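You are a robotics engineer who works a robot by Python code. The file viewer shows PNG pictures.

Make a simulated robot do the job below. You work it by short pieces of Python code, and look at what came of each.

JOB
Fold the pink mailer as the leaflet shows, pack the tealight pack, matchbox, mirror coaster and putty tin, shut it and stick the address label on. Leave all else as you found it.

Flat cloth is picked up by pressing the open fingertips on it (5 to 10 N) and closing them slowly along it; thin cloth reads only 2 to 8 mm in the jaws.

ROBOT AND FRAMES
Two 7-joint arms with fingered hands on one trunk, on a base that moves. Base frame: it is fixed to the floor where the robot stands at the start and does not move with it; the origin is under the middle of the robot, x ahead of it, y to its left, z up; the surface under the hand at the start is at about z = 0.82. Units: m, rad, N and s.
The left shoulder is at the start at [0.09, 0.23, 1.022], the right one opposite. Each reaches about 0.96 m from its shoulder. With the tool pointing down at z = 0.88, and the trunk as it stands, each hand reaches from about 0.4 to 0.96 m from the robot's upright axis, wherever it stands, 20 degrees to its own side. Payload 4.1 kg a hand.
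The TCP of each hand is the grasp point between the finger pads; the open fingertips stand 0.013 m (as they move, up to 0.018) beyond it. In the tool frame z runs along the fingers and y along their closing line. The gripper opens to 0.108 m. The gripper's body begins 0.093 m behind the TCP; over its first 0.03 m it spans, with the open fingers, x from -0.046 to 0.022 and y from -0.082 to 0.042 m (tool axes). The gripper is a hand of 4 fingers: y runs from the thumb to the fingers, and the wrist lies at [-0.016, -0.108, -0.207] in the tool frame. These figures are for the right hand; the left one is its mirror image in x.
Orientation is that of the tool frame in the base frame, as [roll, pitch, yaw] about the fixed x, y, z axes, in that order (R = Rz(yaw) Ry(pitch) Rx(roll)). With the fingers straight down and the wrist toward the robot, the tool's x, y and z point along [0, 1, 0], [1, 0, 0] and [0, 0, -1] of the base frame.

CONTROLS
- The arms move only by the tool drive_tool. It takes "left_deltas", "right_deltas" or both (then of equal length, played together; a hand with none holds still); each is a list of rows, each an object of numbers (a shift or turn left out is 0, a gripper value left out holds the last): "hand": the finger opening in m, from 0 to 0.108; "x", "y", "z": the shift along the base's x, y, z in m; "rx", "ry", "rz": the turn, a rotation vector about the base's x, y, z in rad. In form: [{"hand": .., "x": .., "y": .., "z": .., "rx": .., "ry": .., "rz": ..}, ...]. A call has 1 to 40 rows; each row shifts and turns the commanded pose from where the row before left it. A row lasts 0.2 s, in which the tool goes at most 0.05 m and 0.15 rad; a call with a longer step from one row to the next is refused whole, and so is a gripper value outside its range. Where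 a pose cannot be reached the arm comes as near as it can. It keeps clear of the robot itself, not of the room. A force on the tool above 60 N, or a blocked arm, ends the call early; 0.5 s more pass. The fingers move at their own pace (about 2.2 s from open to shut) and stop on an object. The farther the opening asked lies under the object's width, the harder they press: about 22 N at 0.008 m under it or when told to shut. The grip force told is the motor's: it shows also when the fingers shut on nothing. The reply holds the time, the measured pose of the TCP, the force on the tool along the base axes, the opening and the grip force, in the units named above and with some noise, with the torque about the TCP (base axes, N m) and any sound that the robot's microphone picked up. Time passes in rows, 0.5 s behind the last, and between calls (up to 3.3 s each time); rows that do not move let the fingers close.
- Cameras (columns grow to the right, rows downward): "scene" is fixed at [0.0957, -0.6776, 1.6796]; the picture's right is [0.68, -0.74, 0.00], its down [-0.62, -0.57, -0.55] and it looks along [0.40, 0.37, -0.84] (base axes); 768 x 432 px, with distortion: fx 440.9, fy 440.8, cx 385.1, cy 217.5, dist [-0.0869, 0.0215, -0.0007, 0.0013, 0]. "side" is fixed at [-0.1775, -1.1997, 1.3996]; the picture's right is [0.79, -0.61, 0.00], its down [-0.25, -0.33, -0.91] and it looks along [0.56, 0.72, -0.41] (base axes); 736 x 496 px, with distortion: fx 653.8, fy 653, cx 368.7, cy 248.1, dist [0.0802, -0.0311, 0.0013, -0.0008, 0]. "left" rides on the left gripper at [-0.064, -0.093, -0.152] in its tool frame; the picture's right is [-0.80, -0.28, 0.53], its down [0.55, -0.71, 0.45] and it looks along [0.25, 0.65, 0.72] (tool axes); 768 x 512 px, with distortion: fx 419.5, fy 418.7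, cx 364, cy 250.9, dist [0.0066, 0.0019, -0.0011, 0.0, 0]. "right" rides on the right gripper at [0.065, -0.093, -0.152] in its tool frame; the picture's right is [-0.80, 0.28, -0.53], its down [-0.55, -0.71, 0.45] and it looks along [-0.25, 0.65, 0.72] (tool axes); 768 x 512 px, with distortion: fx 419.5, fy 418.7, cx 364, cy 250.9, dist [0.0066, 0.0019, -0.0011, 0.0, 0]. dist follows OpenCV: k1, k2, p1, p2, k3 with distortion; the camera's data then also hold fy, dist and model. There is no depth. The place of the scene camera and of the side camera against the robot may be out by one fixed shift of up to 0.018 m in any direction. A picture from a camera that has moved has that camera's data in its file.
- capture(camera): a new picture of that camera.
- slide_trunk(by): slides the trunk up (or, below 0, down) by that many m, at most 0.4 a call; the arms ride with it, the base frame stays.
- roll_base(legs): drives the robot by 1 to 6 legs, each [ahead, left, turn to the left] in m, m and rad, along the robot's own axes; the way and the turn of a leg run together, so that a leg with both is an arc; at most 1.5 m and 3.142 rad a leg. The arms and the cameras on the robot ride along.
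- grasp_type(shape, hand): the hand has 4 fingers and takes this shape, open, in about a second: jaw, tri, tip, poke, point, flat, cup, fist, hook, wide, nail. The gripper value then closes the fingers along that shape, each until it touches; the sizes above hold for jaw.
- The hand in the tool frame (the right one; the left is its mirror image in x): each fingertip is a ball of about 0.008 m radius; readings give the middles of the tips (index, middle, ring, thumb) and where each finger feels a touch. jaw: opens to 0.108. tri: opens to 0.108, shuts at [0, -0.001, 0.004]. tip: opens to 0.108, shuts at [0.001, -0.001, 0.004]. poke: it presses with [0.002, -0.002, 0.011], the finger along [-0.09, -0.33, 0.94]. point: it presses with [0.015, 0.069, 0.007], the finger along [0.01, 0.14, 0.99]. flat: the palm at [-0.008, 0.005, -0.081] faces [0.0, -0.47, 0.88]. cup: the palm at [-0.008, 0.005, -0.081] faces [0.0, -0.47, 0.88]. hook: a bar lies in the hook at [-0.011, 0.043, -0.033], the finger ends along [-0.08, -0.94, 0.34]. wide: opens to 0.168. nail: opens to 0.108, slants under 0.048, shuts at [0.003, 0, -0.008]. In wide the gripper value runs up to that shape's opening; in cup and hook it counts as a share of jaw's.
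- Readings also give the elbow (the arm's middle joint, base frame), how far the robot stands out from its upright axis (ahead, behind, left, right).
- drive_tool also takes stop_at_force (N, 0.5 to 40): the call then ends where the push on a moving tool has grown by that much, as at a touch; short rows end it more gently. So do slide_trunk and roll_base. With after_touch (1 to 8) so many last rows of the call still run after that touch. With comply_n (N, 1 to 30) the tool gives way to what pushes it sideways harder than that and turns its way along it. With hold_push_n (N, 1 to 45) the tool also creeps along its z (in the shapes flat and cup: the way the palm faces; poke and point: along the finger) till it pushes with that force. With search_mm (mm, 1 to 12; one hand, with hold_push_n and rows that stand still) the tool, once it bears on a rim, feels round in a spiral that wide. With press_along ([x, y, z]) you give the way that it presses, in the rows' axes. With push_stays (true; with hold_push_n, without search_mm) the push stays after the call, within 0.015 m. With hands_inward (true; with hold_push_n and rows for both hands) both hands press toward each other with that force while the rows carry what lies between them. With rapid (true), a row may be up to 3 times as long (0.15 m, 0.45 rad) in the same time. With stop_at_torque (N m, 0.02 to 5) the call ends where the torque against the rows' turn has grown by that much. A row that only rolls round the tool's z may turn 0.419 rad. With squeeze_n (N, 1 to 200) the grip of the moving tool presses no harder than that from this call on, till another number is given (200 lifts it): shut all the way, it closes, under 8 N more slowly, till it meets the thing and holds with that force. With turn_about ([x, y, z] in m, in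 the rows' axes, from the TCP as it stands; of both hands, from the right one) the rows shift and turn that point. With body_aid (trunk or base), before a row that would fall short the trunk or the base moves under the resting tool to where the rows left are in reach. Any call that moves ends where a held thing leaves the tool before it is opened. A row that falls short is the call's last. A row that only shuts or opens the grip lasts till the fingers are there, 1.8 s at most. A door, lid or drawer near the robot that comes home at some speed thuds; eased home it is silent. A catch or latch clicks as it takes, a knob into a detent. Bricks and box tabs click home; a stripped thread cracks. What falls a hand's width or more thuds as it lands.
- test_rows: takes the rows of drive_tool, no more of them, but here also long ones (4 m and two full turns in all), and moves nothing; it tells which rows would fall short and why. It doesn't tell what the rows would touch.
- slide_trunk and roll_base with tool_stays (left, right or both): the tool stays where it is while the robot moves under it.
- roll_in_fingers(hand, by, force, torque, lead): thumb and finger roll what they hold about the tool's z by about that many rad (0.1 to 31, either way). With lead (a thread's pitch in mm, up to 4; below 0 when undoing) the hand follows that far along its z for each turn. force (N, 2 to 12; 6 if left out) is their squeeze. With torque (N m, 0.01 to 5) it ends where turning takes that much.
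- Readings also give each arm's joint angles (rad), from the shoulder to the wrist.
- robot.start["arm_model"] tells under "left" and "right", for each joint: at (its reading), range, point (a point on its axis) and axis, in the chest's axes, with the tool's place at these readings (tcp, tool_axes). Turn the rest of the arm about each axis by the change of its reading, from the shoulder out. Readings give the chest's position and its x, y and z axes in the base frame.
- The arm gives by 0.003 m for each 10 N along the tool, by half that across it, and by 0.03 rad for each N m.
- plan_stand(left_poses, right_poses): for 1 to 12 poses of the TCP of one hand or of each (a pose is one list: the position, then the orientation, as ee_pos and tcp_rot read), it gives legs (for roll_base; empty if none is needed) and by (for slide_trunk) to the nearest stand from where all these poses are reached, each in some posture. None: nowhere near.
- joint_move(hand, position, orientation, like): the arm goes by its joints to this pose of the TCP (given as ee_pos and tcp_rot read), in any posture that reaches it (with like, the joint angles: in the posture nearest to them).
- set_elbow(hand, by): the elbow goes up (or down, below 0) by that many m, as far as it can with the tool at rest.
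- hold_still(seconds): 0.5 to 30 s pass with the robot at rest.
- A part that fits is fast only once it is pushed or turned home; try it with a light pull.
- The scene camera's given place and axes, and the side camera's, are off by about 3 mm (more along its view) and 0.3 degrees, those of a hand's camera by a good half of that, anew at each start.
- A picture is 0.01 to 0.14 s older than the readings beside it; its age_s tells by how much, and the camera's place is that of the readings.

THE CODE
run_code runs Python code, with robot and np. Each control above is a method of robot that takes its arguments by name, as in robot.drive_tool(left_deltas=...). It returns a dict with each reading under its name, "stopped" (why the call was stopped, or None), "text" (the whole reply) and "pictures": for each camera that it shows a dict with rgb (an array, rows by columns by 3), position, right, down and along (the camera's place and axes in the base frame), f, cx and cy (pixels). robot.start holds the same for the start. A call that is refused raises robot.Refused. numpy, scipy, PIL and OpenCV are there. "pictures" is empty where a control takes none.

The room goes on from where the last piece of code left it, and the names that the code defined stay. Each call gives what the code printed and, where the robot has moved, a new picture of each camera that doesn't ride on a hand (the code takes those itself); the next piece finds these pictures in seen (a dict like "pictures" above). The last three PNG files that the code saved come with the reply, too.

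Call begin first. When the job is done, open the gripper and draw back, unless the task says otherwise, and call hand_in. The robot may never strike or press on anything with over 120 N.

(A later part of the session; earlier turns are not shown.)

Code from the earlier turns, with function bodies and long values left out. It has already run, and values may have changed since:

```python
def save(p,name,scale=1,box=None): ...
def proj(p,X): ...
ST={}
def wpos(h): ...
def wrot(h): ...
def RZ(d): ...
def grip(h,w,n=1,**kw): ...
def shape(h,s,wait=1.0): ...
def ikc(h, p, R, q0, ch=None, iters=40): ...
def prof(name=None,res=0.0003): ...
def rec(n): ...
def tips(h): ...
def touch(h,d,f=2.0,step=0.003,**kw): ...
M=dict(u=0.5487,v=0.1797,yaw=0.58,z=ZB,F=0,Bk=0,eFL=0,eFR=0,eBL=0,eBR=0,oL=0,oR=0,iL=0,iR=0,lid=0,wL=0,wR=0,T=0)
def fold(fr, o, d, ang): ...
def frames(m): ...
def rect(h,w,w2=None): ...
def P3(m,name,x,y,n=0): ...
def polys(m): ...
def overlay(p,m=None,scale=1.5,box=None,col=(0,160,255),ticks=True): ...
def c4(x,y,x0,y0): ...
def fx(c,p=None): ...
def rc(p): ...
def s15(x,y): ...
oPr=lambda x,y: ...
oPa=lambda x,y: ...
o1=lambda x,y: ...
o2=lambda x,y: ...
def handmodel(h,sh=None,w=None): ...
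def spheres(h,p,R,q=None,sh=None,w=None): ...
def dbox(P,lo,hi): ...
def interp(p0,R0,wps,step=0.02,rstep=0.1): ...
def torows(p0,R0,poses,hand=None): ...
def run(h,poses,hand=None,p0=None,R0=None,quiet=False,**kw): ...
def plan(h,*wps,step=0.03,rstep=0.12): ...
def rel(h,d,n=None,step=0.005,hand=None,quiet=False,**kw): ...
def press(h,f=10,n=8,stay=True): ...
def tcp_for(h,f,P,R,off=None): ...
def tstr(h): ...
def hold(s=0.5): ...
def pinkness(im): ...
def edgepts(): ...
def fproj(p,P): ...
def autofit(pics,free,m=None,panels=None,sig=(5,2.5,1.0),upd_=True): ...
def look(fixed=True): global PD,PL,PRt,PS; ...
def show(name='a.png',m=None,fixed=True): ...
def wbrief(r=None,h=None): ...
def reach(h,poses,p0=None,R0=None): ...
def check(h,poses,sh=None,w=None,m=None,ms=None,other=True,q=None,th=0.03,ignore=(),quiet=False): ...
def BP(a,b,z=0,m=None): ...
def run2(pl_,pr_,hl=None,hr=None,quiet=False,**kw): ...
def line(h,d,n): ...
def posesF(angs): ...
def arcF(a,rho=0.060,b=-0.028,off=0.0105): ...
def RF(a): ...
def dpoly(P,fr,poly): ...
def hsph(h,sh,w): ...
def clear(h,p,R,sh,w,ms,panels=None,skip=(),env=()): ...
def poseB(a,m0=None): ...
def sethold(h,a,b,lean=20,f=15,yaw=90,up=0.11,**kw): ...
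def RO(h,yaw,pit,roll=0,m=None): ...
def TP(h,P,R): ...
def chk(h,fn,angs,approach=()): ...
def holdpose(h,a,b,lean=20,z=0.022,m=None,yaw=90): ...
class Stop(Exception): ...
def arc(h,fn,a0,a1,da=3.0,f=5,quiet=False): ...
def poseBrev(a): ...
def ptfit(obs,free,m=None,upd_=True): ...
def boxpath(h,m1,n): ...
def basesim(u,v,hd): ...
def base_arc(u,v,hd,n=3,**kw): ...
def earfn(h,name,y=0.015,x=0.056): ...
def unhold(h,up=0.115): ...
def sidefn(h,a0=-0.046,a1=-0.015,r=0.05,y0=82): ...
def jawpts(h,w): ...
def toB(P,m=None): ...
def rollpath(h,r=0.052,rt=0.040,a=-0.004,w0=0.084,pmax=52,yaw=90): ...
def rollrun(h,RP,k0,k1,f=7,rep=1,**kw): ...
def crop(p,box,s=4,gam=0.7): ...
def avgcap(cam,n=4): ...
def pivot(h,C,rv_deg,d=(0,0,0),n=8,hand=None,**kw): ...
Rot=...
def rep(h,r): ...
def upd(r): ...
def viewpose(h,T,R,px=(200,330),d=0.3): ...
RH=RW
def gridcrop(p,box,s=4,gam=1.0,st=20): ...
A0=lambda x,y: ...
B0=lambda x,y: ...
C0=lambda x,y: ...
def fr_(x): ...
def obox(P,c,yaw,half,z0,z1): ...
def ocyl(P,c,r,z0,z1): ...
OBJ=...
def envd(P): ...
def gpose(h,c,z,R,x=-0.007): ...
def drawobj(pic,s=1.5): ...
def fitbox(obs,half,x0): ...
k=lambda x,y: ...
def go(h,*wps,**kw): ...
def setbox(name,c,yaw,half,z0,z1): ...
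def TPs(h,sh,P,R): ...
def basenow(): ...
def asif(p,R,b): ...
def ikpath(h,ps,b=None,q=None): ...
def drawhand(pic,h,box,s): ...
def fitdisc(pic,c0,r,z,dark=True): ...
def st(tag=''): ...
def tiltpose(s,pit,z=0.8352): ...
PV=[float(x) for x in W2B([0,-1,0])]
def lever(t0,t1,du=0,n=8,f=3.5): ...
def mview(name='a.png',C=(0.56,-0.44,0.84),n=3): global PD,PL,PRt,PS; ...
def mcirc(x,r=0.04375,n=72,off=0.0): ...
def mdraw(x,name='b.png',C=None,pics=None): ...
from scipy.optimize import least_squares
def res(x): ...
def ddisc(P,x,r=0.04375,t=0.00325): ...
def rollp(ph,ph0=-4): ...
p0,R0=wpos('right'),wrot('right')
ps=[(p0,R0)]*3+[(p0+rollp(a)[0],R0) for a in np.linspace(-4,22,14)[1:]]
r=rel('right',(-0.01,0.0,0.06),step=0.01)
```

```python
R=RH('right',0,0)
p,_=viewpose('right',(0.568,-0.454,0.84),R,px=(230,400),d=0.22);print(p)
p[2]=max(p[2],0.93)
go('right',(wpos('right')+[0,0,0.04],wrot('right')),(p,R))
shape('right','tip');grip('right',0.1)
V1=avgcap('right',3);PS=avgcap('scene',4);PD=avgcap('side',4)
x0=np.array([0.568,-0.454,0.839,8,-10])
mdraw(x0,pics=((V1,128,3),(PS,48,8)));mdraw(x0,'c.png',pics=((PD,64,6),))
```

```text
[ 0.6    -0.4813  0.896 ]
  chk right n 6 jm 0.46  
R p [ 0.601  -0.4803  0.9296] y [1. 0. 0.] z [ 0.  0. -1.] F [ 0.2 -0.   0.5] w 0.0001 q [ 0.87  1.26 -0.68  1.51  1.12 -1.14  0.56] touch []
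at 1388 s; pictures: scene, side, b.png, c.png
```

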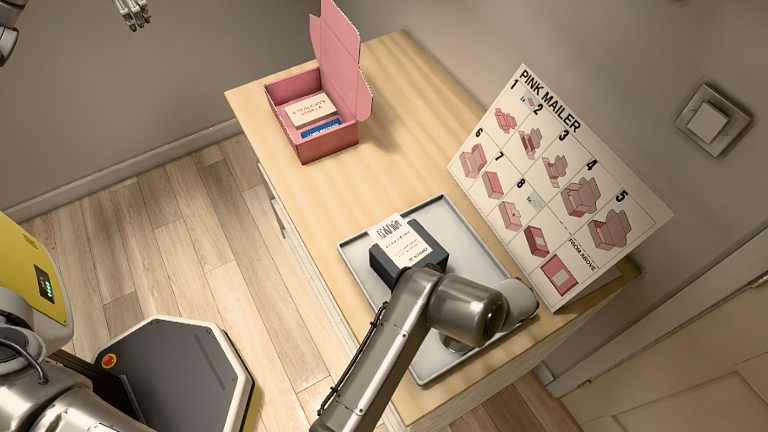

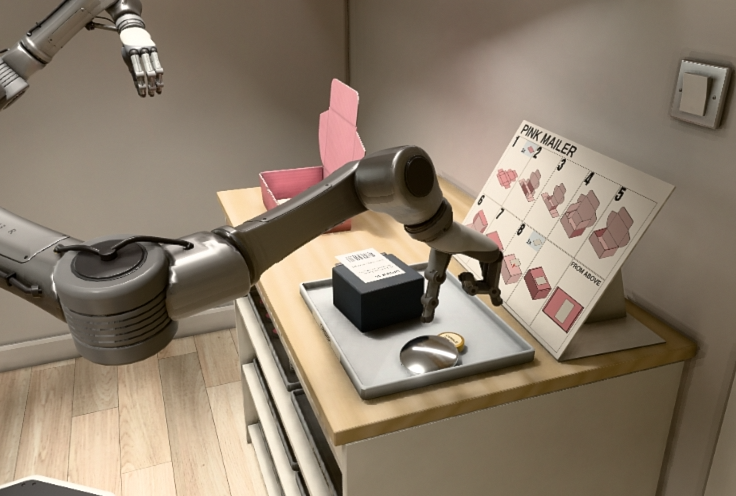

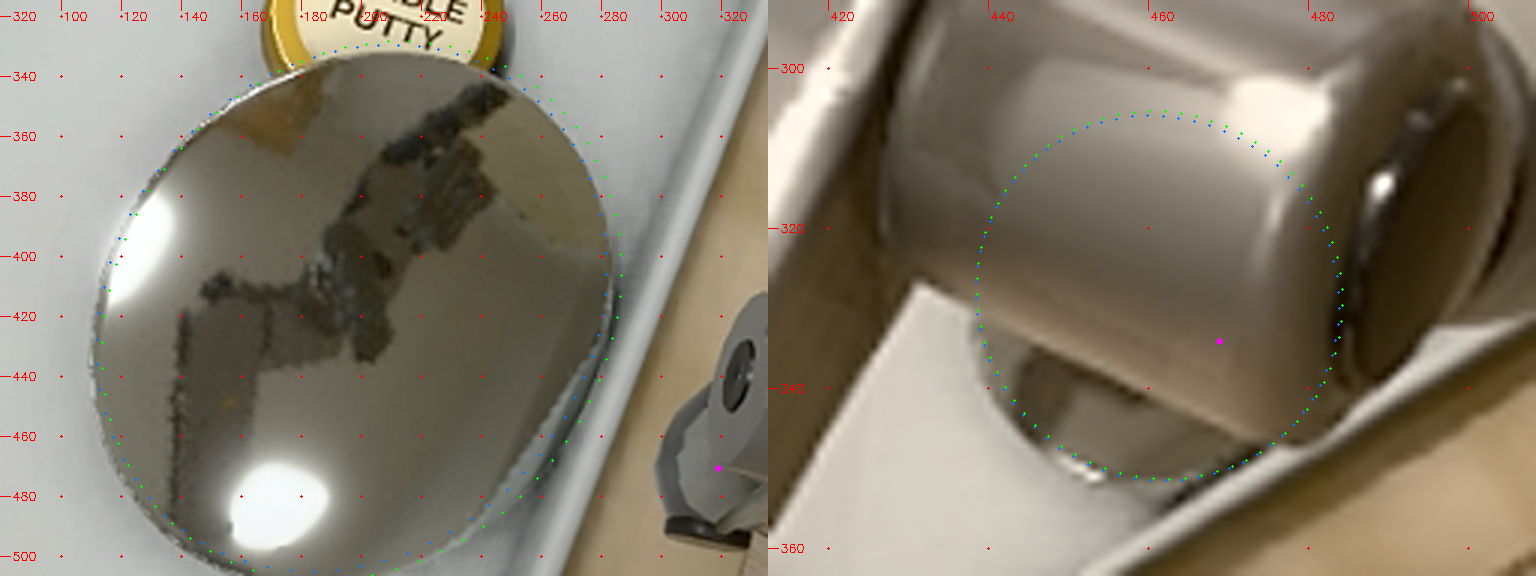

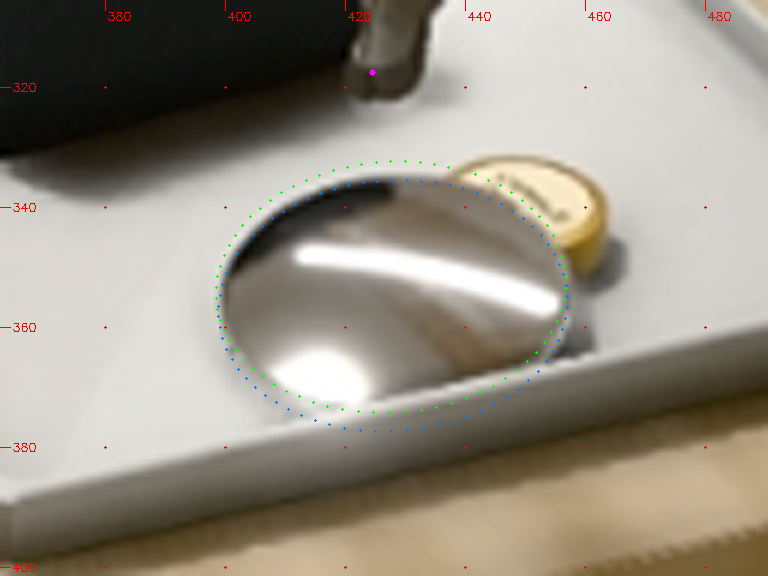

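```python
from scipy.spatial import ConvexHull
def org(p,C,hw):
    c=proj(p,np.array([C]))[0];H,W_=p['rgb'].shape[:2]
    return np.array([int(np.clip(c[0]-hw,0,W_-2*hw)),int(np.clip(c[1]-hw*0.75,0,H-1.5*hw))])
pv=np.array([(390,52),(300,72),(220,112),(150,185),(108,270),(92,350),(100,430),(140,510),(200,560),(480,70),(540,112),(590,180),(612,270),(605,350),(570,430),(520,495)])/3-.5+org(V1,x0[:3],128)
pd_=np.array([(220,300),(232,250),(280,205),(330,185),(390,176),(450,182),(510,207),(555,250),(570,300),(555,350),(235,360),(280,405)])/6-.5+org(PD,x0[:3],64)
def sil(p,x,pp):
    q=np.vstack([proj(p,mcirc(x,n=180,off=o)) for o in(0.003,-0.003)]);E=ConvexHull(q).equations
    return (pp@E[:,:2].T+E[:,2]).max(1)
def res(x):
    low=mcirc(x,off=-0.00325)[:,2].min()
    return np.r_[sil(V1,x,pv),sil(PD,x,pd_)*1.5,(low-0.826)*1000]
s=least_squares(res,x0,x_scale=[.001,.001,.001,1,1],diff_step=1e-3);print(s.x,np.round(s.fun,1));XM=s.x
print('tin',fitdisc(V1,(0.6145,-0.428),0.022,0.841))
mdraw(XM,pics=((V1,128,3),(PD,64,6)))
Rm=Rot.from_rotvec(np.radians([XM[3],XM[4],0]))
for yw in(0,-15,-25,-30,-35,-45):
    e=Rm.apply(RZ(yw).apply([1,0,0]));print(yw,(XM[:3]-e*0.04375).round(4),(XM[:3]+e*0.04375).round(4),np.degrees(np.arcsin(e[2])).round(1))
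print(tips('right'),ST['right_fingertips'])
```

```text
[ 0.567  -0.4541  0.8364  7.1725 -6.7236] [-0.1 -1.   0.1 -0.3 -0.6 -0.   0.7  1.3  0.9 -0.2 -0.9 -0.3  0.1  0.4 -0.7 -1.1 -1.9 -1.2 -0.7 -0.5  0.1  0.6  0.9  1.4  1.8 -0.1 -1.9 -1.1 -0.3]
tin (array([ 0.6138, -0.4279]), np.float64(38.06024363439716))
0 [ 0.5235 -0.4537  0.8313] [ 0.6104 -0.4544  0.8415] 6.7
-15 [ 0.5249 -0.4425  0.8328] [ 0.609  -0.4656  0.8399] 4.6
-25 [ 0.5274 -0.4354  0.834 ] [ 0.6065 -0.4727  0.8387] 3.0
-30 [ 0.5292 -0.4321  0.8347] [ 0.6047 -0.476   0.8381] 2.2
-35 [ 0.5312 -0.4289  0.8353] [ 0.6027 -0.4792  0.8374] 1.4
-45 [ 0.536  -0.4231  0.8366] [ 0.5979 -0.485   0.8361] -0.3
[[ 0.6577 -0.479   0.9241]
 [ 0.5975 -0.4892  0.9798]
 [ 0.5937 -0.5068  0.9885]
 [ 0.545  -0.4871  0.9259]] [[0.0006, 0.0559, 0.0049], [-0.0095, -0.004, -0.0511], [-0.027, -0.0078, -0.0599], [-0.0073, -0.0568, 0.0025]]
at 1388 s; pictures: b.png
```

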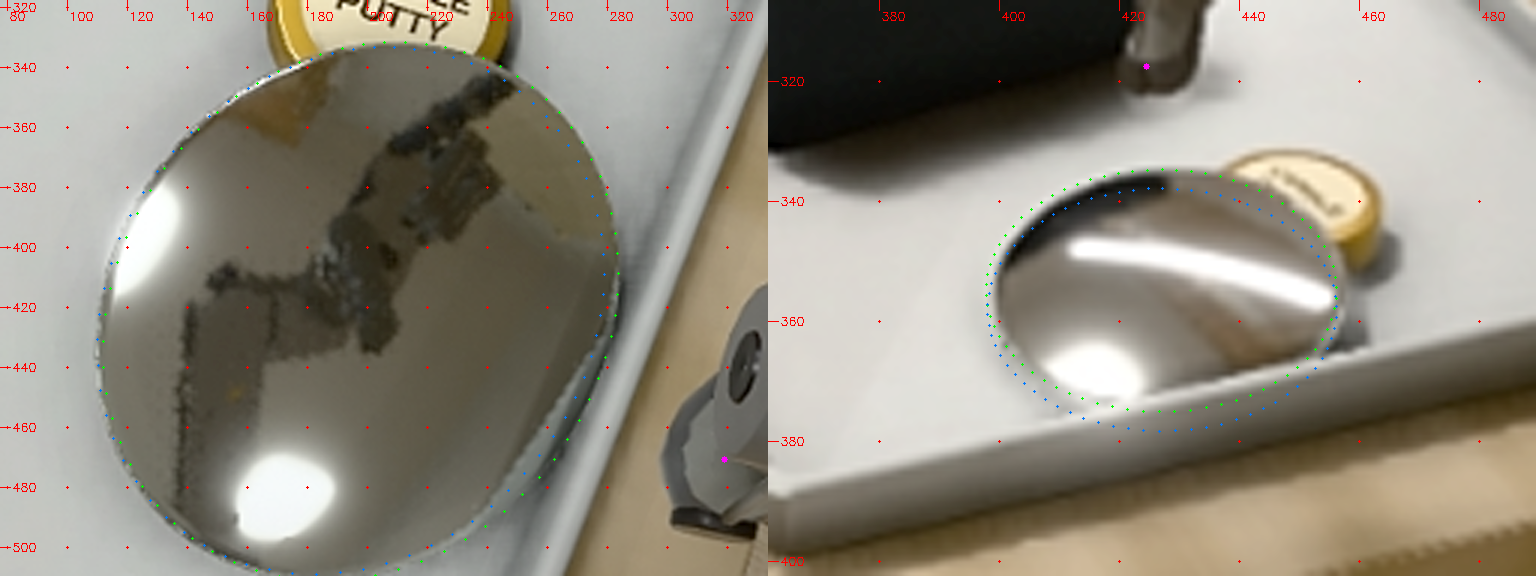

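```python
grip('right',0.083);hold(0.6);T83=np.array(ST['right_fingertips'])[[0,3]];print(ST['right_grip_width'],T83)
grip('right',0.097);hold(0.6);T97=np.array(ST['right_fingertips'])[[0,3]];print(ST['right_grip_width'],T97)
Cm=np.array([0.5672,-0.4541,0.8368])
def pinchpose(C,yaw,slope,T=T83,roll=0):
    # line thumb->index has heading yaw, rises by slope deg; middle at C
    d=T[0]-T[1];R=RH('right',yaw,0,0)
    for _ in range(4):
        e=R.apply(d);e/=np.linalg.norm(e);t=np.array([np.cos(np.radians(yaw))*np.cos(np.radians(slope)),np.sin(np.radians(yaw))*np.cos(np.radians(slope)),np.sin(np.radians(slope))])
        R=Rot.from_rotvec(np.cross(e,t))*R
    R=Rot.from_rotvec(t*np.radians(roll))*R
    return C-R.apply(T.mean(0)),R
OBJ.pop('mirror',None)
for yw in(-30,-35):
    p,R=pinchpose(Cm,yw,2.0);print(yw,p,(p+R.apply(T83)).round(4),(p+R.apply(T97)).round(4))
    ps=plan('right',(p+[0,0,0.08],R),(p,R));check('right',ps,w=0.097);print(reach('right',ps))
```

```text
0.0812 [[ 0.0001  0.0488  0.0045]
 [-0.0052 -0.0484  0.0023]]
0.0955 [[-0.0004  0.0556  0.0038]
 [-0.0066 -0.0557  0.0019]]
-30 [ 0.5683 -0.4518  0.8402] [[ 0.6093 -0.4784  0.8385]
 [ 0.5251 -0.4298  0.8351]] [[ 0.6147 -0.4825  0.8396]
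 [ 0.5182 -0.427   0.8351]]
  chk right n 8 jm 0.52  floor:1(thumbTIP@7) table:6(thumbTIP@7) rimR:7(idxTIP@7) tin:22(idx2@7)
True
-35 [ 0.5685 -0.4519  0.8402] [[ 0.6071 -0.482   0.8385]
 [ 0.5273 -0.4262  0.8351]] [[ 0.6121 -0.4866  0.8396]
 [ 0.5207 -0.4228  0.8351]]
  chk right n 9 jm 0.45  floor:1(thumbTIP@8) rimR:3(idxTIP@8) table:6(thumbTIP@8) tin:26(idx2@8) disp:59(thumb0@8)
True
at 1392 s; pictures: scene, side
```

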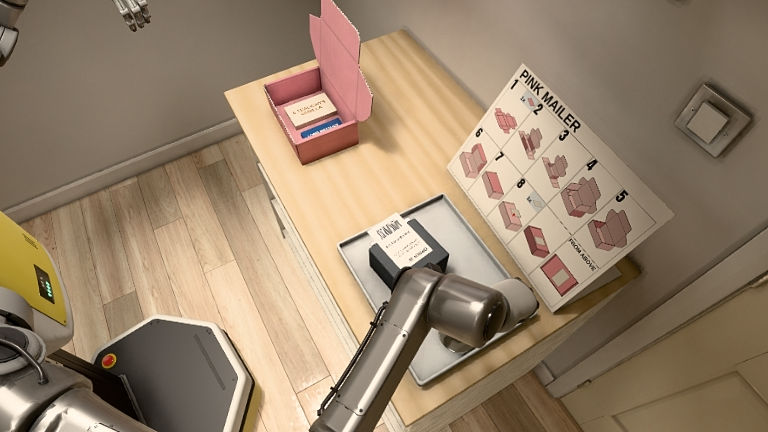

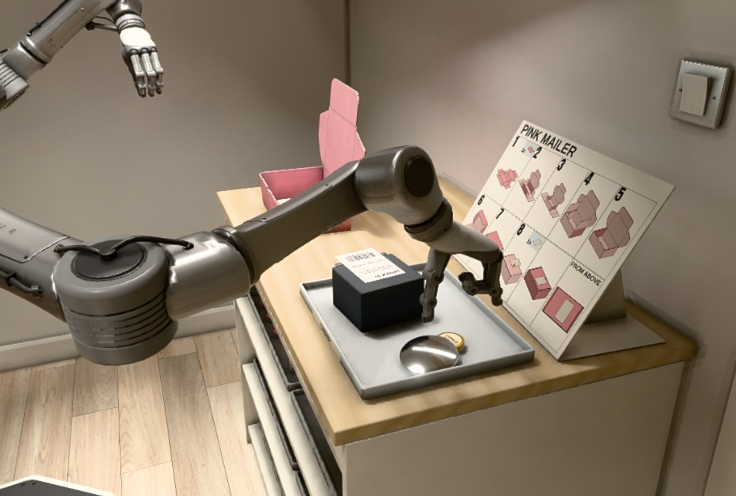

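```python
pg,Rg=pinchpose(Cm,-30,2.0)
go('right',(pg+[0,0,0.08],Rg),(pg+[0,0,0.02],Rg),step=0.015)
hold(0.6);print(tips('right')[[0,3]])
V2=avgcap('right',3);PS=avgcap('scene',3);PD=avgcap('side',3)
mdraw(XM,pics=((V2,128,3),(PD,64,6)))
```

```text
chk right n 9 jm 0.52  rimR:15(idxTIP@8) floor:21(thumbTIP@8) table:26(thumbTIP@8) tin:29(idxTIP@8)
R p [ 0.5685 -0.4513  0.8624] y [ 0.84 -0.55  0.05] z [ 0.04 -0.02 -1.  ] F [ 0.7 -0.2  0.4] w 0.0955 q [ 0.76  1.17 -0.76  1.71  0.66 -1.42  1.38] touch []
[[ 0.6148 -0.482   0.8616]
 [ 0.5181 -0.4266  0.8579]]
at 1395 s; pictures: scene, side, b.png
```

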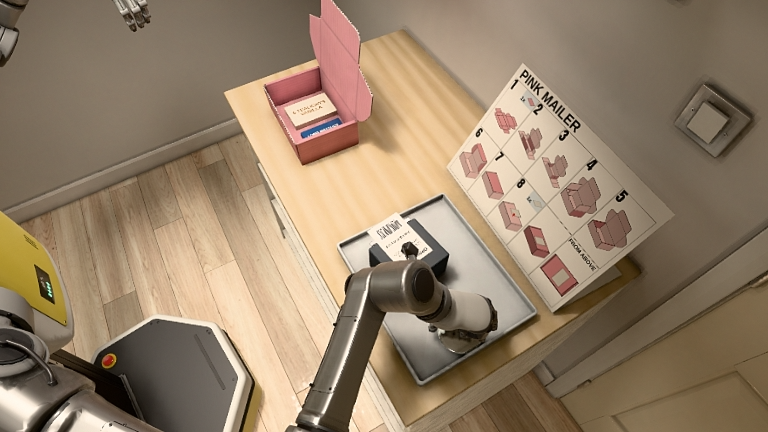

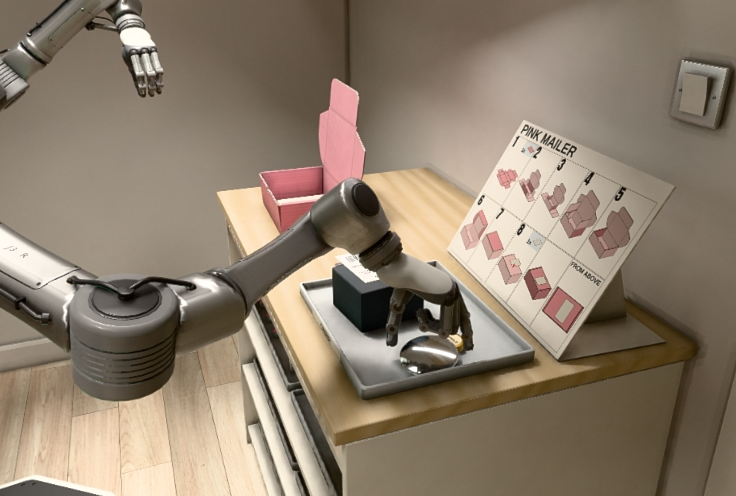

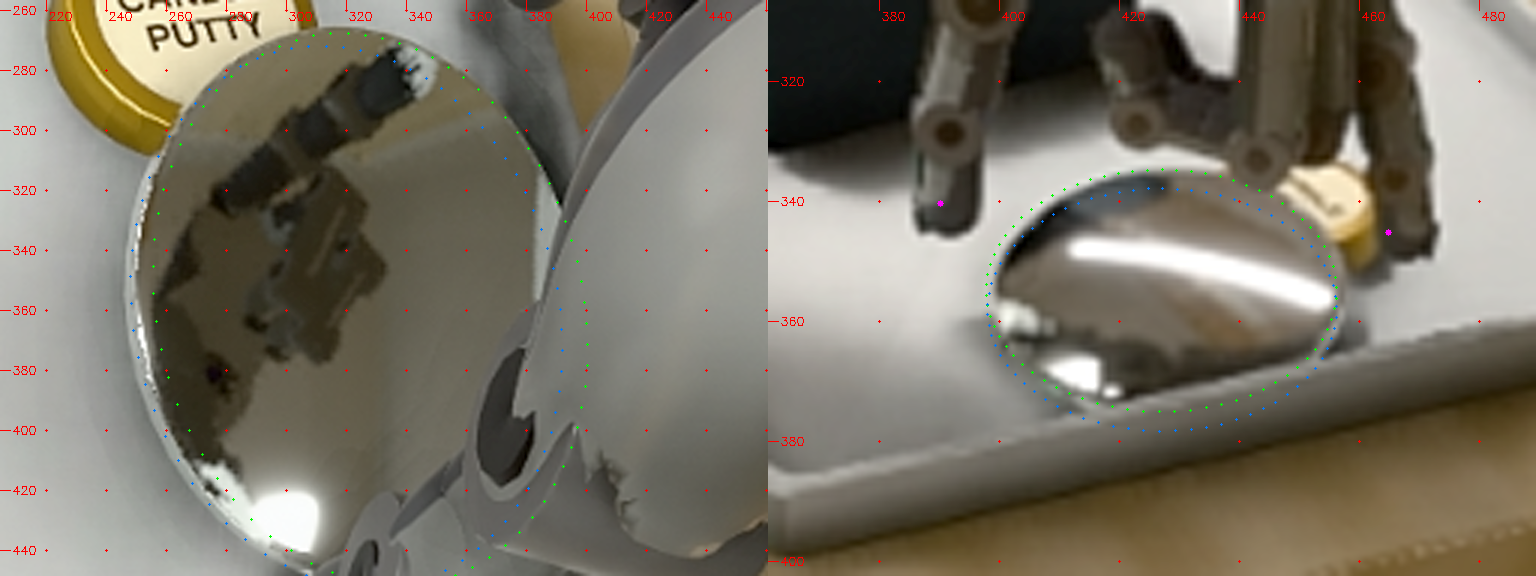

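```python
r=run('right',plan('right',(pg+[0.0003,0.0003,0.006],Rg),step=0.004),stop_at_force=3);st()
if not r['stopped']:
    r=touch('right',(0,0,-0.009),f=2.0,step=0.001);print(r['stopped']);hold(0.6);st();print(tips('right')[[0,3]])
V2=avgcap('right',3);PD=avgcap('side',3)
mdraw(XM,pics=((V2,128,3),(PD,64,6)))
```

```text
R p [ 0.5681 -0.4534  0.8456] y [ 0.84 -0.55  0.06] z [ 0.05 -0.03 -1.  ] F [ 0.3 -0.1  0.1] w 0.0955 q [ 0.74  1.16 -0.79  1.7   0.64 -1.39  1.4 ] touch []
 w 0.0955 gf 0.2 tipz [0.845  0.8405] d 0.1115 F [ 0.3 -0.1  0.1] tcpz 0.8456 [[-0.0004, 0.0556, 0.0038], [-0.0066, -0.0557, 0.0019]] None
stopped in row 9 (right hand): the force on the tool changed by as much as was asked; the commanded pose now lies on the row's line, as far along as the tool got
 w 0.0955 gf 0.1 tipz [0.8396 0.8351] d 0.1115 F [-0.4 -0.3  0.1] tcpz 0.8402 [[-0.0004, 0.0556, 0.0038], [-0.0066, -0.0557, 0.0019]] None
[[ 0.6158 -0.4841  0.8396]
 [ 0.5192 -0.4285  0.8351]]
at 1400 s; pictures: scene, side, b.png
```

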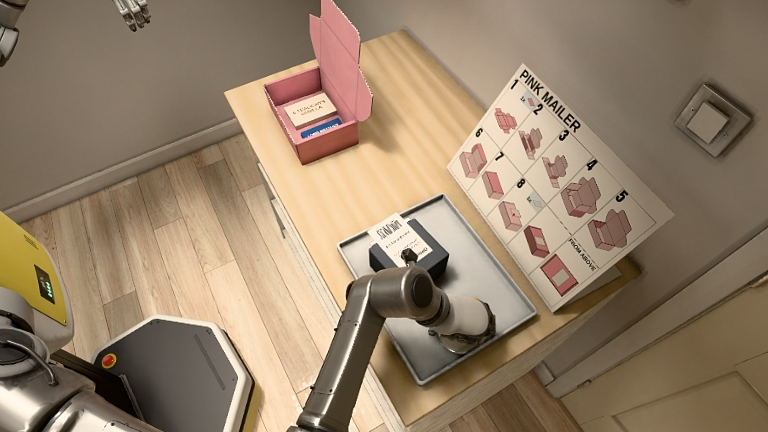

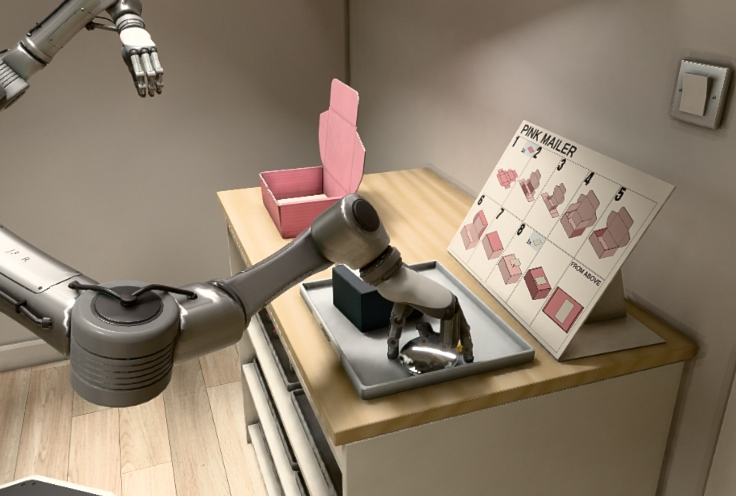

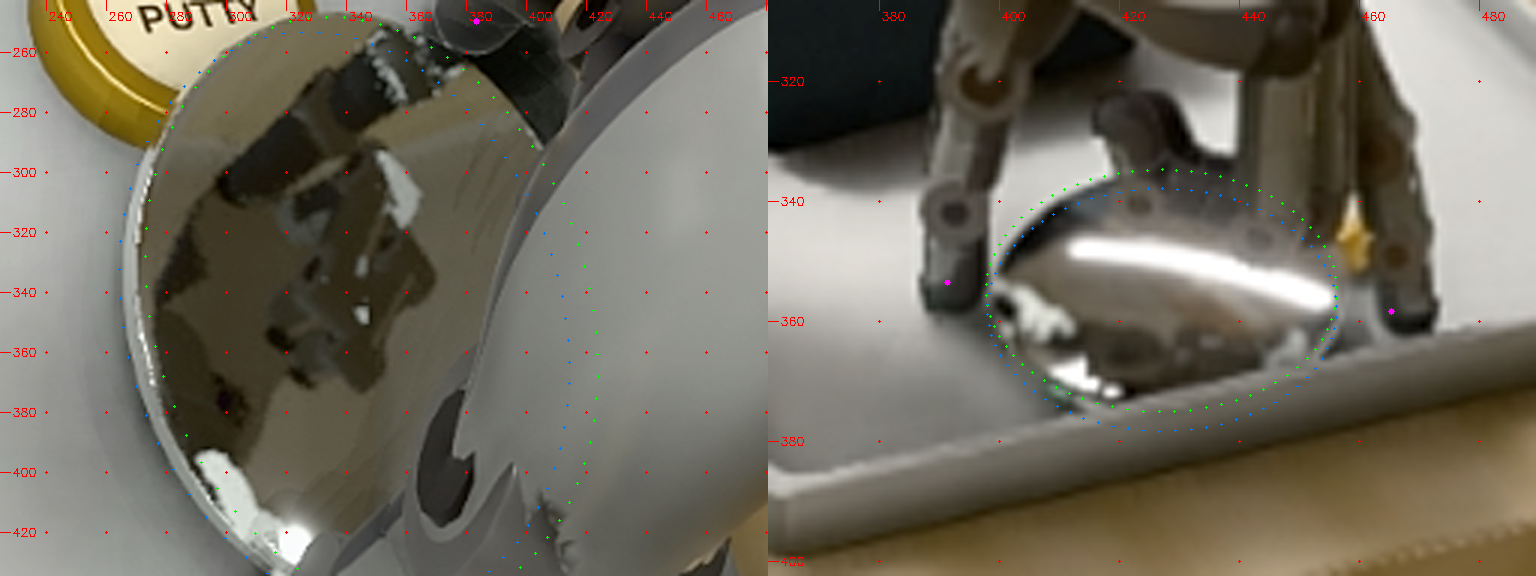

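```python
rel('right',(-0.0006,0.0012,0.0002),n=2,quiet=True)
r=grip('right',0.074,1,squeeze_n=7);hold(1.0);st();print(tips('right')[[0,3]])
V2=avgcap('right',3);PD=avgcap('side',3)
mdraw(XM,pics=((V2,128,3),(PD,64,6)))
```

```text
w 0.0848 gf 7.4 tipz [0.8388 0.8357] d 0.0978 F [0.5 0.7 1. ] tcpz 0.8411 [[0.0009, 0.0477, 0.0049], [-0.0057, -0.0499, 0.0026]] [[-0.0006, 0.0434, 0.0035], [-0.0036, -0.046, 0.0052]]
[[ 0.6099 -0.4757  0.8388]
 [ 0.5246 -0.4279  0.8357]]
at 1407 s; pictures: scene, side, b.png
```

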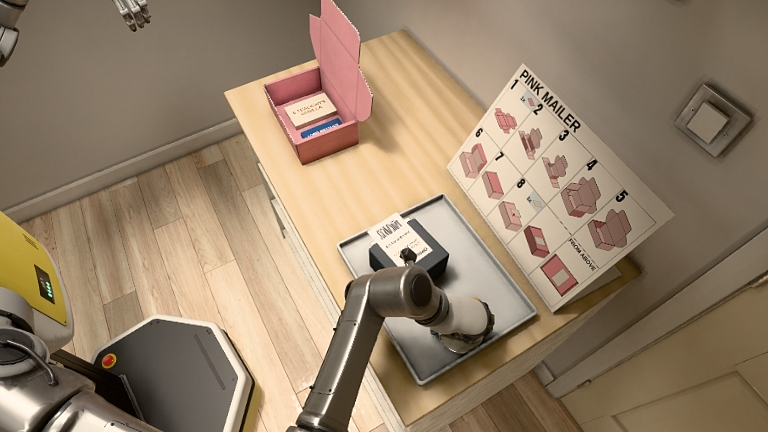

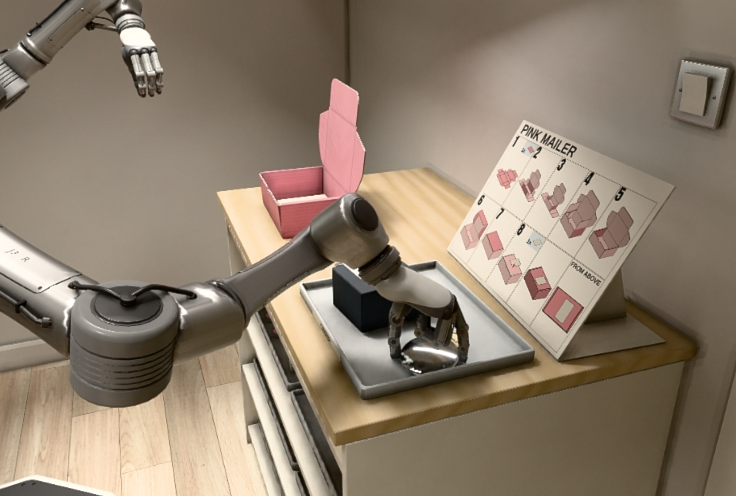

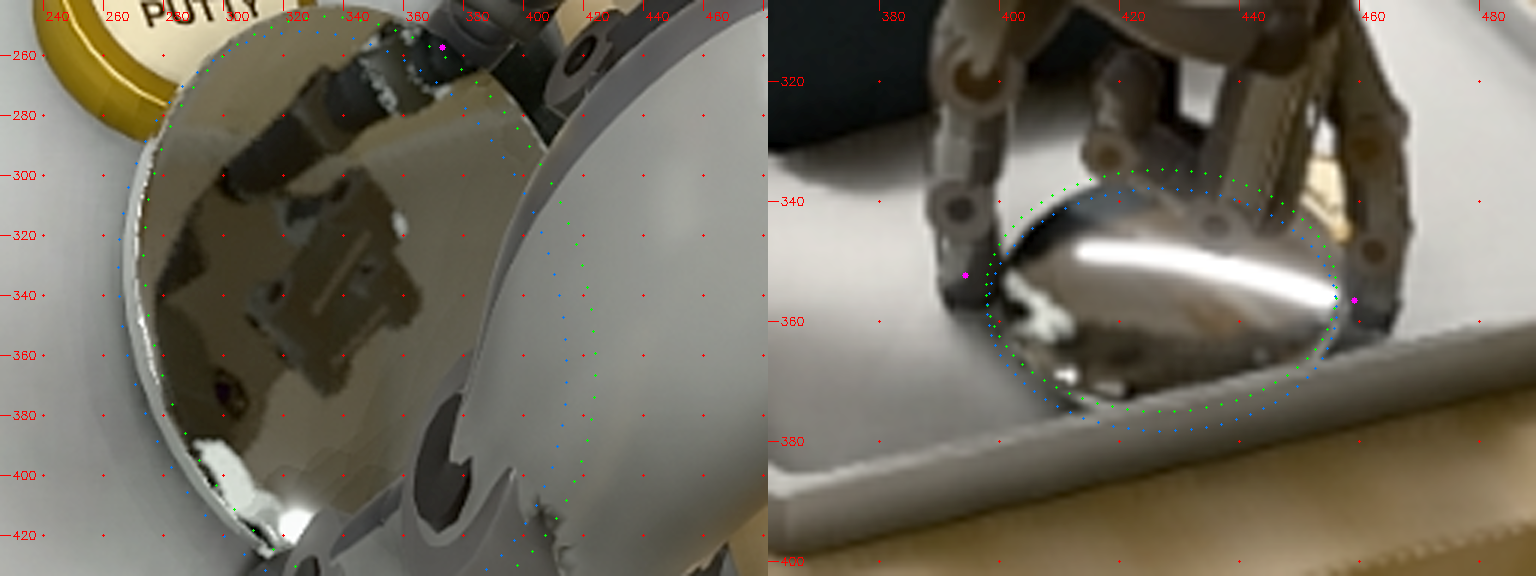

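```python
rel('right',(0,0.001,0.008),n=6,quiet=True);st()
for i in range(3):
    hold(1.5);st()
V3=avgcap('right',3);PD=avgcap('side',3)
x=XM.copy();x[2]+=0.008;x[1]+=0.001
mdraw(x,pics=((V3,128,3),(PD,64,6)))
```

```text
w 0.0826 gf 7.1 tipz [0.8463 0.843 ] d 0.0978 F [ 0.4  0.8 -0.2] tcpz 0.8485 [[0.0009, 0.0477, 0.0049], [-0.0057, -0.0499, 0.0026]] [[0.0001, 0.0427, 0.0029], [-0.005, -0.0444, 0.0045]]
 w 0.0826 gf 7.4 tipz [0.8463 0.843 ] d 0.0978 F [ 0.4  0.2 -0.8] tcpz 0.8485 [[0.0009, 0.0477, 0.0049], [-0.0057, -0.0499, 0.0026]] [[0.0, 0.0433, 0.0026], [-0.0057, -0.044, 0.0044]]
 w 0.0813 gf 7.2 tipz [0.8471 0.8435] d 0.0983 F [-0.9  0.6 -0.9] tcpz 0.8485 [[-0.0009, 0.0492, 0.0042], [-0.0061, -0.0489, 0.0022]] [[-0.0008, 0.0431, 0.0019], [-0.0044, -0.0426, 0.0032]]
 w 0.0826 gf 6.5 tipz [0.8476 0.8423] d 0.0988 F [ 0.1  1.2 -0.2] tcpz 0.8485 [[0.0, 0.0481, 0.0036], [-0.0062, -0.0505, 0.0033]] [[-0.0008, 0.0437, 0.0026], [-0.0049, -0.0441, 0.0041]]
at 1414 s; pictures: scene, side, b.png
```

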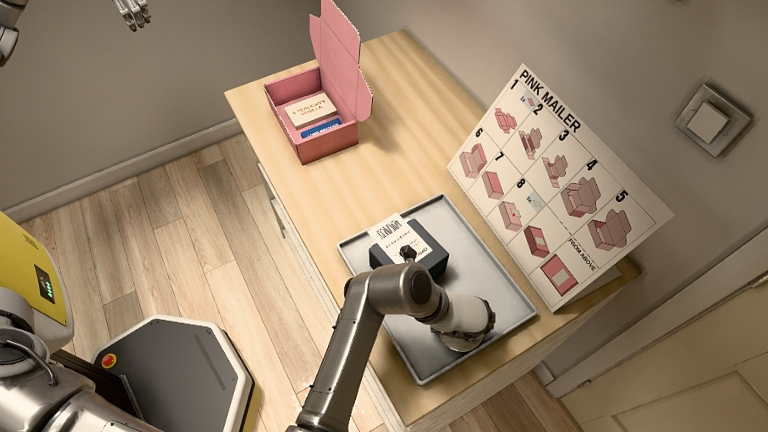

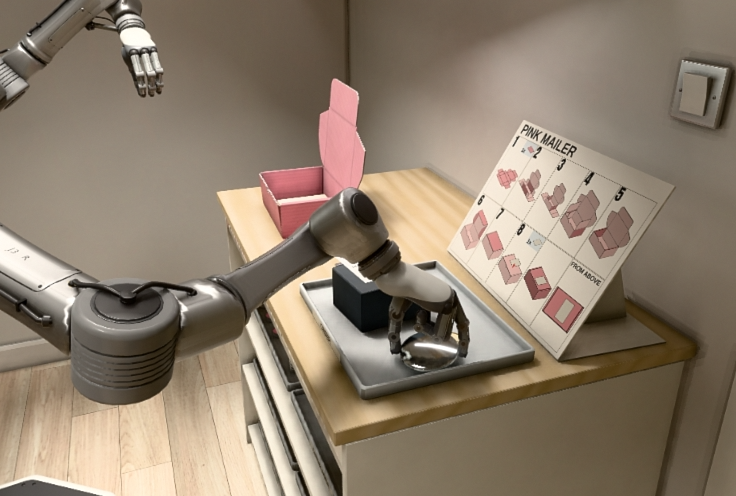

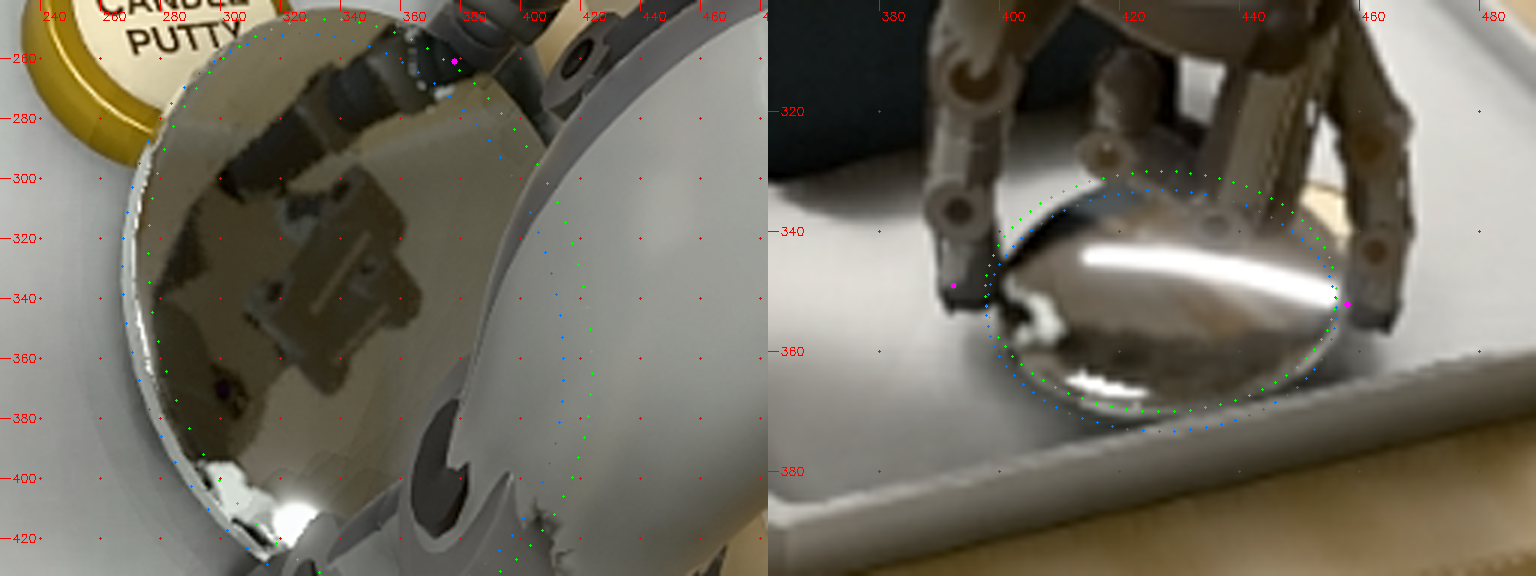

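```python
Rn=wrot('right');pn=wpos('right')
Rm=Rot.from_rotvec(np.radians([7.3,-7.2,0]));cm=np.array([0.5675,-0.452,0.8448])
cm_t=Rn.inv().apply(cm-pn);print(cm_t)
Rl=Rm.inv()*Rn
print(basenow() if callable(basenow) else basenow)
def mplace(dy,a,b,z):
    R=RZ(dy)*Rl;return BP(a,b,z)-R.apply(cm_t),R
print(BP(0,0,0),M)
for dy in(0,30,60,90,105,120):
    p,R=mplace(dy,0.008,0.036,0.0028+0.016+0.0035)
    print('dy',dy,p,R.apply([0,1,0]).round(2),R.apply([0,0,1]).round(2))
    ps=plan('right',(pn+[0,0,0.14],Rn),(p+[0,0,0.13],R),(p,R));check('right',ps,w=0.095,th=0.025);print(reach('right',ps[-40:]))
```

```text
[-0.0013  0.0014  0.0038]
[-0.1984 -0.0553  7.9051]
[0.5494 0.2018 0.8233] {'u': 0.5494400219062899, 'v': 0.20182497368873803, 'yaw': -1.285521101471229, 'z': 0.8233, 'F': 85.99410195283906, 'Bk': 89.91936128797485, 'eFL': 90, 'eFR': 90, 'eBL': 90, 'eBR': 90, 'oL': 90, 'oR': 90, 'iL': 180, 'iR': 180, 'lid': -7.663694034098933, 'wL': 0, 'wR': 0, 'T': 0}
dy 0 [0.558  0.24   0.8491] [ 0.84 -0.54  0.02] [-0.07 -0.15 -0.99]
  chk right n 34 jm 0.00 IKFAIL[25, 26, 27, 28, 29, 30, 31, 32, 33] tea:0(thumbTIP@33) Bk:15(idxTIP@33) lid:15(idxTIP@31) base:16(thumbTIP@33) table:18(thumbTIP@33) wR:19(idxTIP@22) iL:19(thumb0@33) sL:21(thumb0@33)
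  REACH: right hand would fall short: row 26, 27, 28, 29 (row 26: the arm is stretched; short by 0.02 m and 0.017 rad; no clear posture reaches the last pose from here; it does with the base 0.2 m ahead and 0.0 to the left; with body_aid the robot looks for a place from which the rows are in reach)
False
dy 30 [0.5568 0.2396 0.8491] [ 1.   -0.05  0.02] [ 0.01 -0.17 -0.99]
  chk right n 33 jm 0.06 IKFAIL[27, 28, 29, 30, 31, 32] tea:0(thumbTIP@32) Bk:8(idxTIP@32) lid:8(idxTIP@30) wR:12(idxTIP@20) base:16(thumbTIP@32) table:18(thumbTIP@32) F:20(thumb2@32)
  REACH: right hand would fall short: row 28 (row 28: the arm is stretched; short by 0.029 m and 0.017 rad; no clear posture reaches the last pose from here; it does with the base 0.071 m ahead and 0.071 to the left; it does with the tool turned by [0.209, -0.471, 0.07] rad about the base axes; with body_aid the robot looks for a place from which the rows are in reach)
False
dy 60 [0.556  0.2386 0.8491] [0.89 0.46 0.02] [ 0.09 -0.14 -0.99]
  chk right n 33 jm 0.30  tea:0(thumbTIP@32) wR:12(idxTIP@20) Bk:15(idxTIP@32) lid:15(idxTIP@30) base:16(thumbTIP@32) table:18(thumbTIP@32) F:24(thumb1@32) match:24(thumbTIP@32)
True
dy 90 [0.5558 0.2374 0.8491] [0.54 0.84 0.02] [ 0.15 -0.07 -0.99]
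  chk right n 33 jm 0.41  tea:0(idxTIP@32) match:8(thumbTIP@32) base:16(thumbTIP@32) wR:16(idxTIP@19) iL:18(idxTIP@32) table:18(thumbTIP@32) sL:21(idxTIP@30) lid:22(idxTIP@21)
True
dy 105 [0.556  0.2368 0.8491] [0.3  0.95 0.02] [ 0.17 -0.03 -0.99]
  chk right n 33 jm 0.43  tea:3(idxTIP@32) match:5(thumbTIP@32) iL:13(idxTIP@32) base:16(thumbTIP@32) sL:16(idxTIP@30) table:18(thumbTIP@32) eBL:21(idxTIP@31) wR:21(idxTIP@19) oL:22(idxTIP@32)
True
dy 120 [0.5563 0.2362 0.8491] [0.05 1.   0.02] [ 0.17  0.01 -0.99]
  chk right n 33 jm 0.32  tea:4(idxTIP@32) match:5(thumbTIP@32) iL:11(idxTIP@32) sL:14(idxTIP@30) base:16(thumbTIP@32) table:18(thumbTIP@32) eBL:19(idxTIP@31) oL:20(idxTIP@32) eFL:22(idxTIP@32)
True
at 1414 s; pictures: scene, side
```

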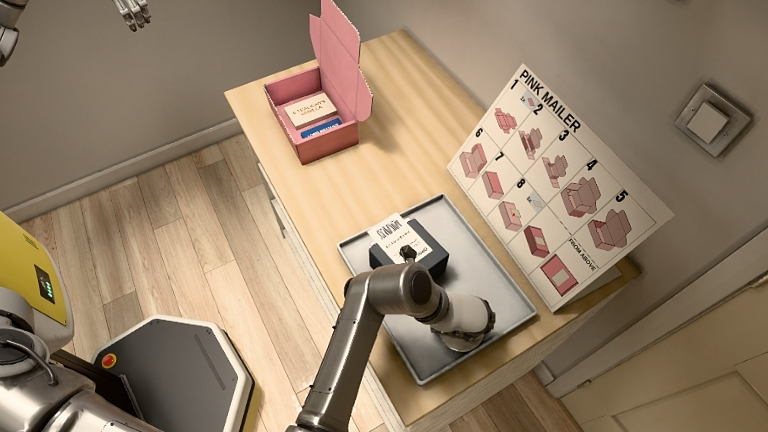

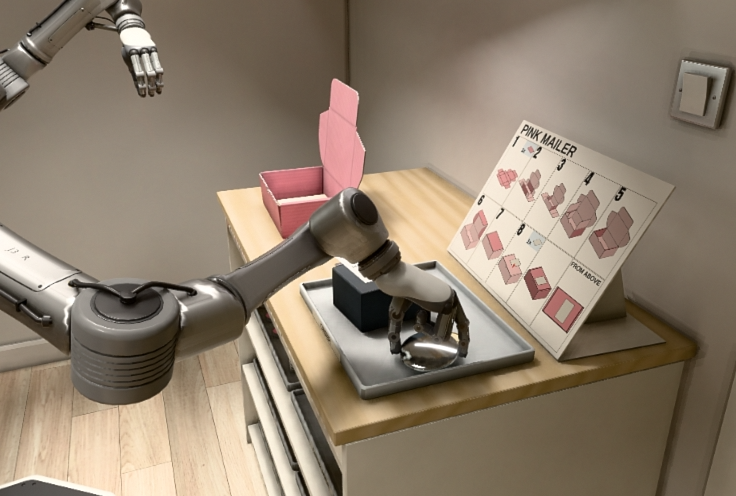

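```python
pp,Rp=mplace(117,0.009,0.0385,0.0193)
Rmid=RZ(55)*Rl
go('right',(pn+[-0.005,0.005,0.04],Rn),(pn+[-0.01,0.01,0.10],Rl),step=0.012,rstep=0.06);st()
assert ST['right_grip_width']>0.079
go('right',(np.array([0.53,-0.15,0.955]),Rmid),(np.array([0.535,0.10,0.955]),Rp),(pp+[-0.008,0,0.10],Rp),step=0.02,rstep=0.08);st()
look();show('a.png')
```

```text
chk right n 10 jm 0.32  rimR:19(idxTIP@0) floor:19(thumbTIP@0) tin:23(idxTIP@0) table:25(thumbTIP@0)
R p [ 0.5605 -0.4423  0.9178] y [ 0.84 -0.54  0.04] z [-0.01 -0.1  -1.  ] F [-0.4 -0.2  0.3] w 0.0734 q [ 0.88  1.18 -0.77  1.74  0.73 -1.6   1.32] touch []
STOPPED stopped in row 9 (right hand): the held thing left the tool; the commanded pose is now the measured one
Traceback (most recent call last):
  File "code181", line 3, in <module>
    go('right',(pn+[-0.005,0.005,0.04],Rn),(pn+[-0.01,0.01,0.10],Rl),step=0.012,rstep=0.06);st()
    ~~^^^^^^^^^^^^^^^^^^^^^^^^^^^^^^^^^^^^^^^^^^^^^^^^^^^^^^^^^^^^^^^^^^^^^^^^^^^^^^^^^^^^^
  File "code129", line 4, in go
    if r['stopped']: raise Stop(r['stopped'])
                     ^^^^^^^^^^^^^^^^^^^^^^^^
Stop: stopped in row 9 (right hand): the held thing left the tool; the commanded pose is now the measured one
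at 1416 s; pictures: scene, side
```

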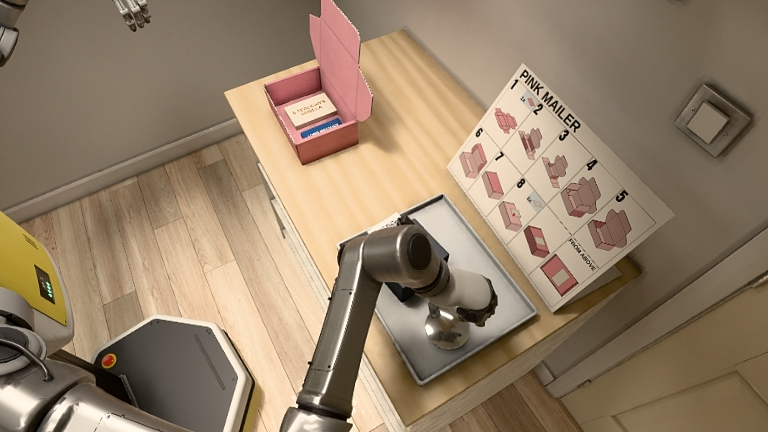

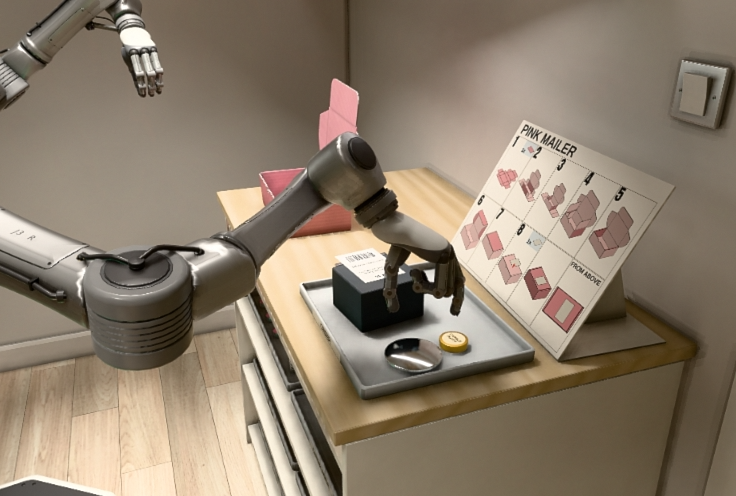

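```python
print([l for l in ST['text'].split('\n') if 'ound' in l] if 'text' in ST else list(ST.keys()))
R=RH('right',0,0)
go('right',(np.array([0.585,-0.48,0.96]),R))
V1=avgcap('right',3);PD=avgcap('side',3)
cM,sc=fitdisc(V1,(0.548,-0.44),0.04375,0.8310);cT,sc2=fitdisc(V1,(0.6145,-0.428),0.022,0.841);print(cM,sc,cT,sc2)
XM=np.array([*cM,0.8292,0,0])
mdraw(XM,pics=((V1,128,3),(PD,64,6)))
save(V1['rgb'],'c.png')
```

```text
['stopped', 'time_s', 'left_ee_pos', 'left_tcp_rot', 'left_contact_force', 'left_wrist_torque', 'left_grip_width', 'left_finger_force', 'left_shape', 'left_fingertips', 'left_joint angles', 'left_elbow', 'right_ee_pos', 'right_tcp_rot', 'right_contact_force', 'right_wrist_torque', 'right_grip_width', 'right_finger_force', 'right_shape', 'right_fingertips', 'right_joint angles', 'right_elbow', 'trunk travel left (down, up)', 'robot x, y, heading', 'stands out', 'chest position', 'chest axes', "right joints allow a turn about the tool's z of", 'taken', 'right hand out of reach, approached as far as the arm can', "left joints allow a turn about the tool's z of", 'left_mean force', 'right_mean force', 'left_touch', 'stopped in row 11 (left hand)', 'right_touch', 'stopped in row 12 (right hand)', 'stopped in row 7 (left hand)', 'left_still pressing with', 'stopped in row 13 (right hand)', 'stopped in row 9 (left hand)', 'stopped in row 12 (left hand)', 'stopped in row 13 (left hand)', 'stopped in row 9 (right hand)', 'stopped in row 10 (left hand)', 'right_still pressing with', 'stopped in row 8 (right hand)', 'stopped in row 8 (left hand)', 'the right wrist leant on something, up to 5 N', 'stopped in row 10 (right hand)', 'stopped in row 7 (right hand)', 'heard', 'stopped in row 15 (right hand)', 'stopped in row 17 (right hand)', 'stopped in row 11 (right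 hand)', 'stopped in row 1 (right hand)', 'stopped in row 14 (right hand)']
  chk right n 5 jm 0.52  
R p [ 0.5846 -0.4805  0.9603] y [1. 0. 0.] z [ 0.  0. -1.] F [ 0.5 -0.5  0.2] w 0.0735 q [ 0.87  1.31 -0.63  1.58  1.14 -1.2   0.58] touch []
[ 0.55   -0.4335] 48.80113393566094 [ 0.6173 -0.4304] 50.23642753843107
at 1418 s; pictures: scene, side, b.png, c.png
```

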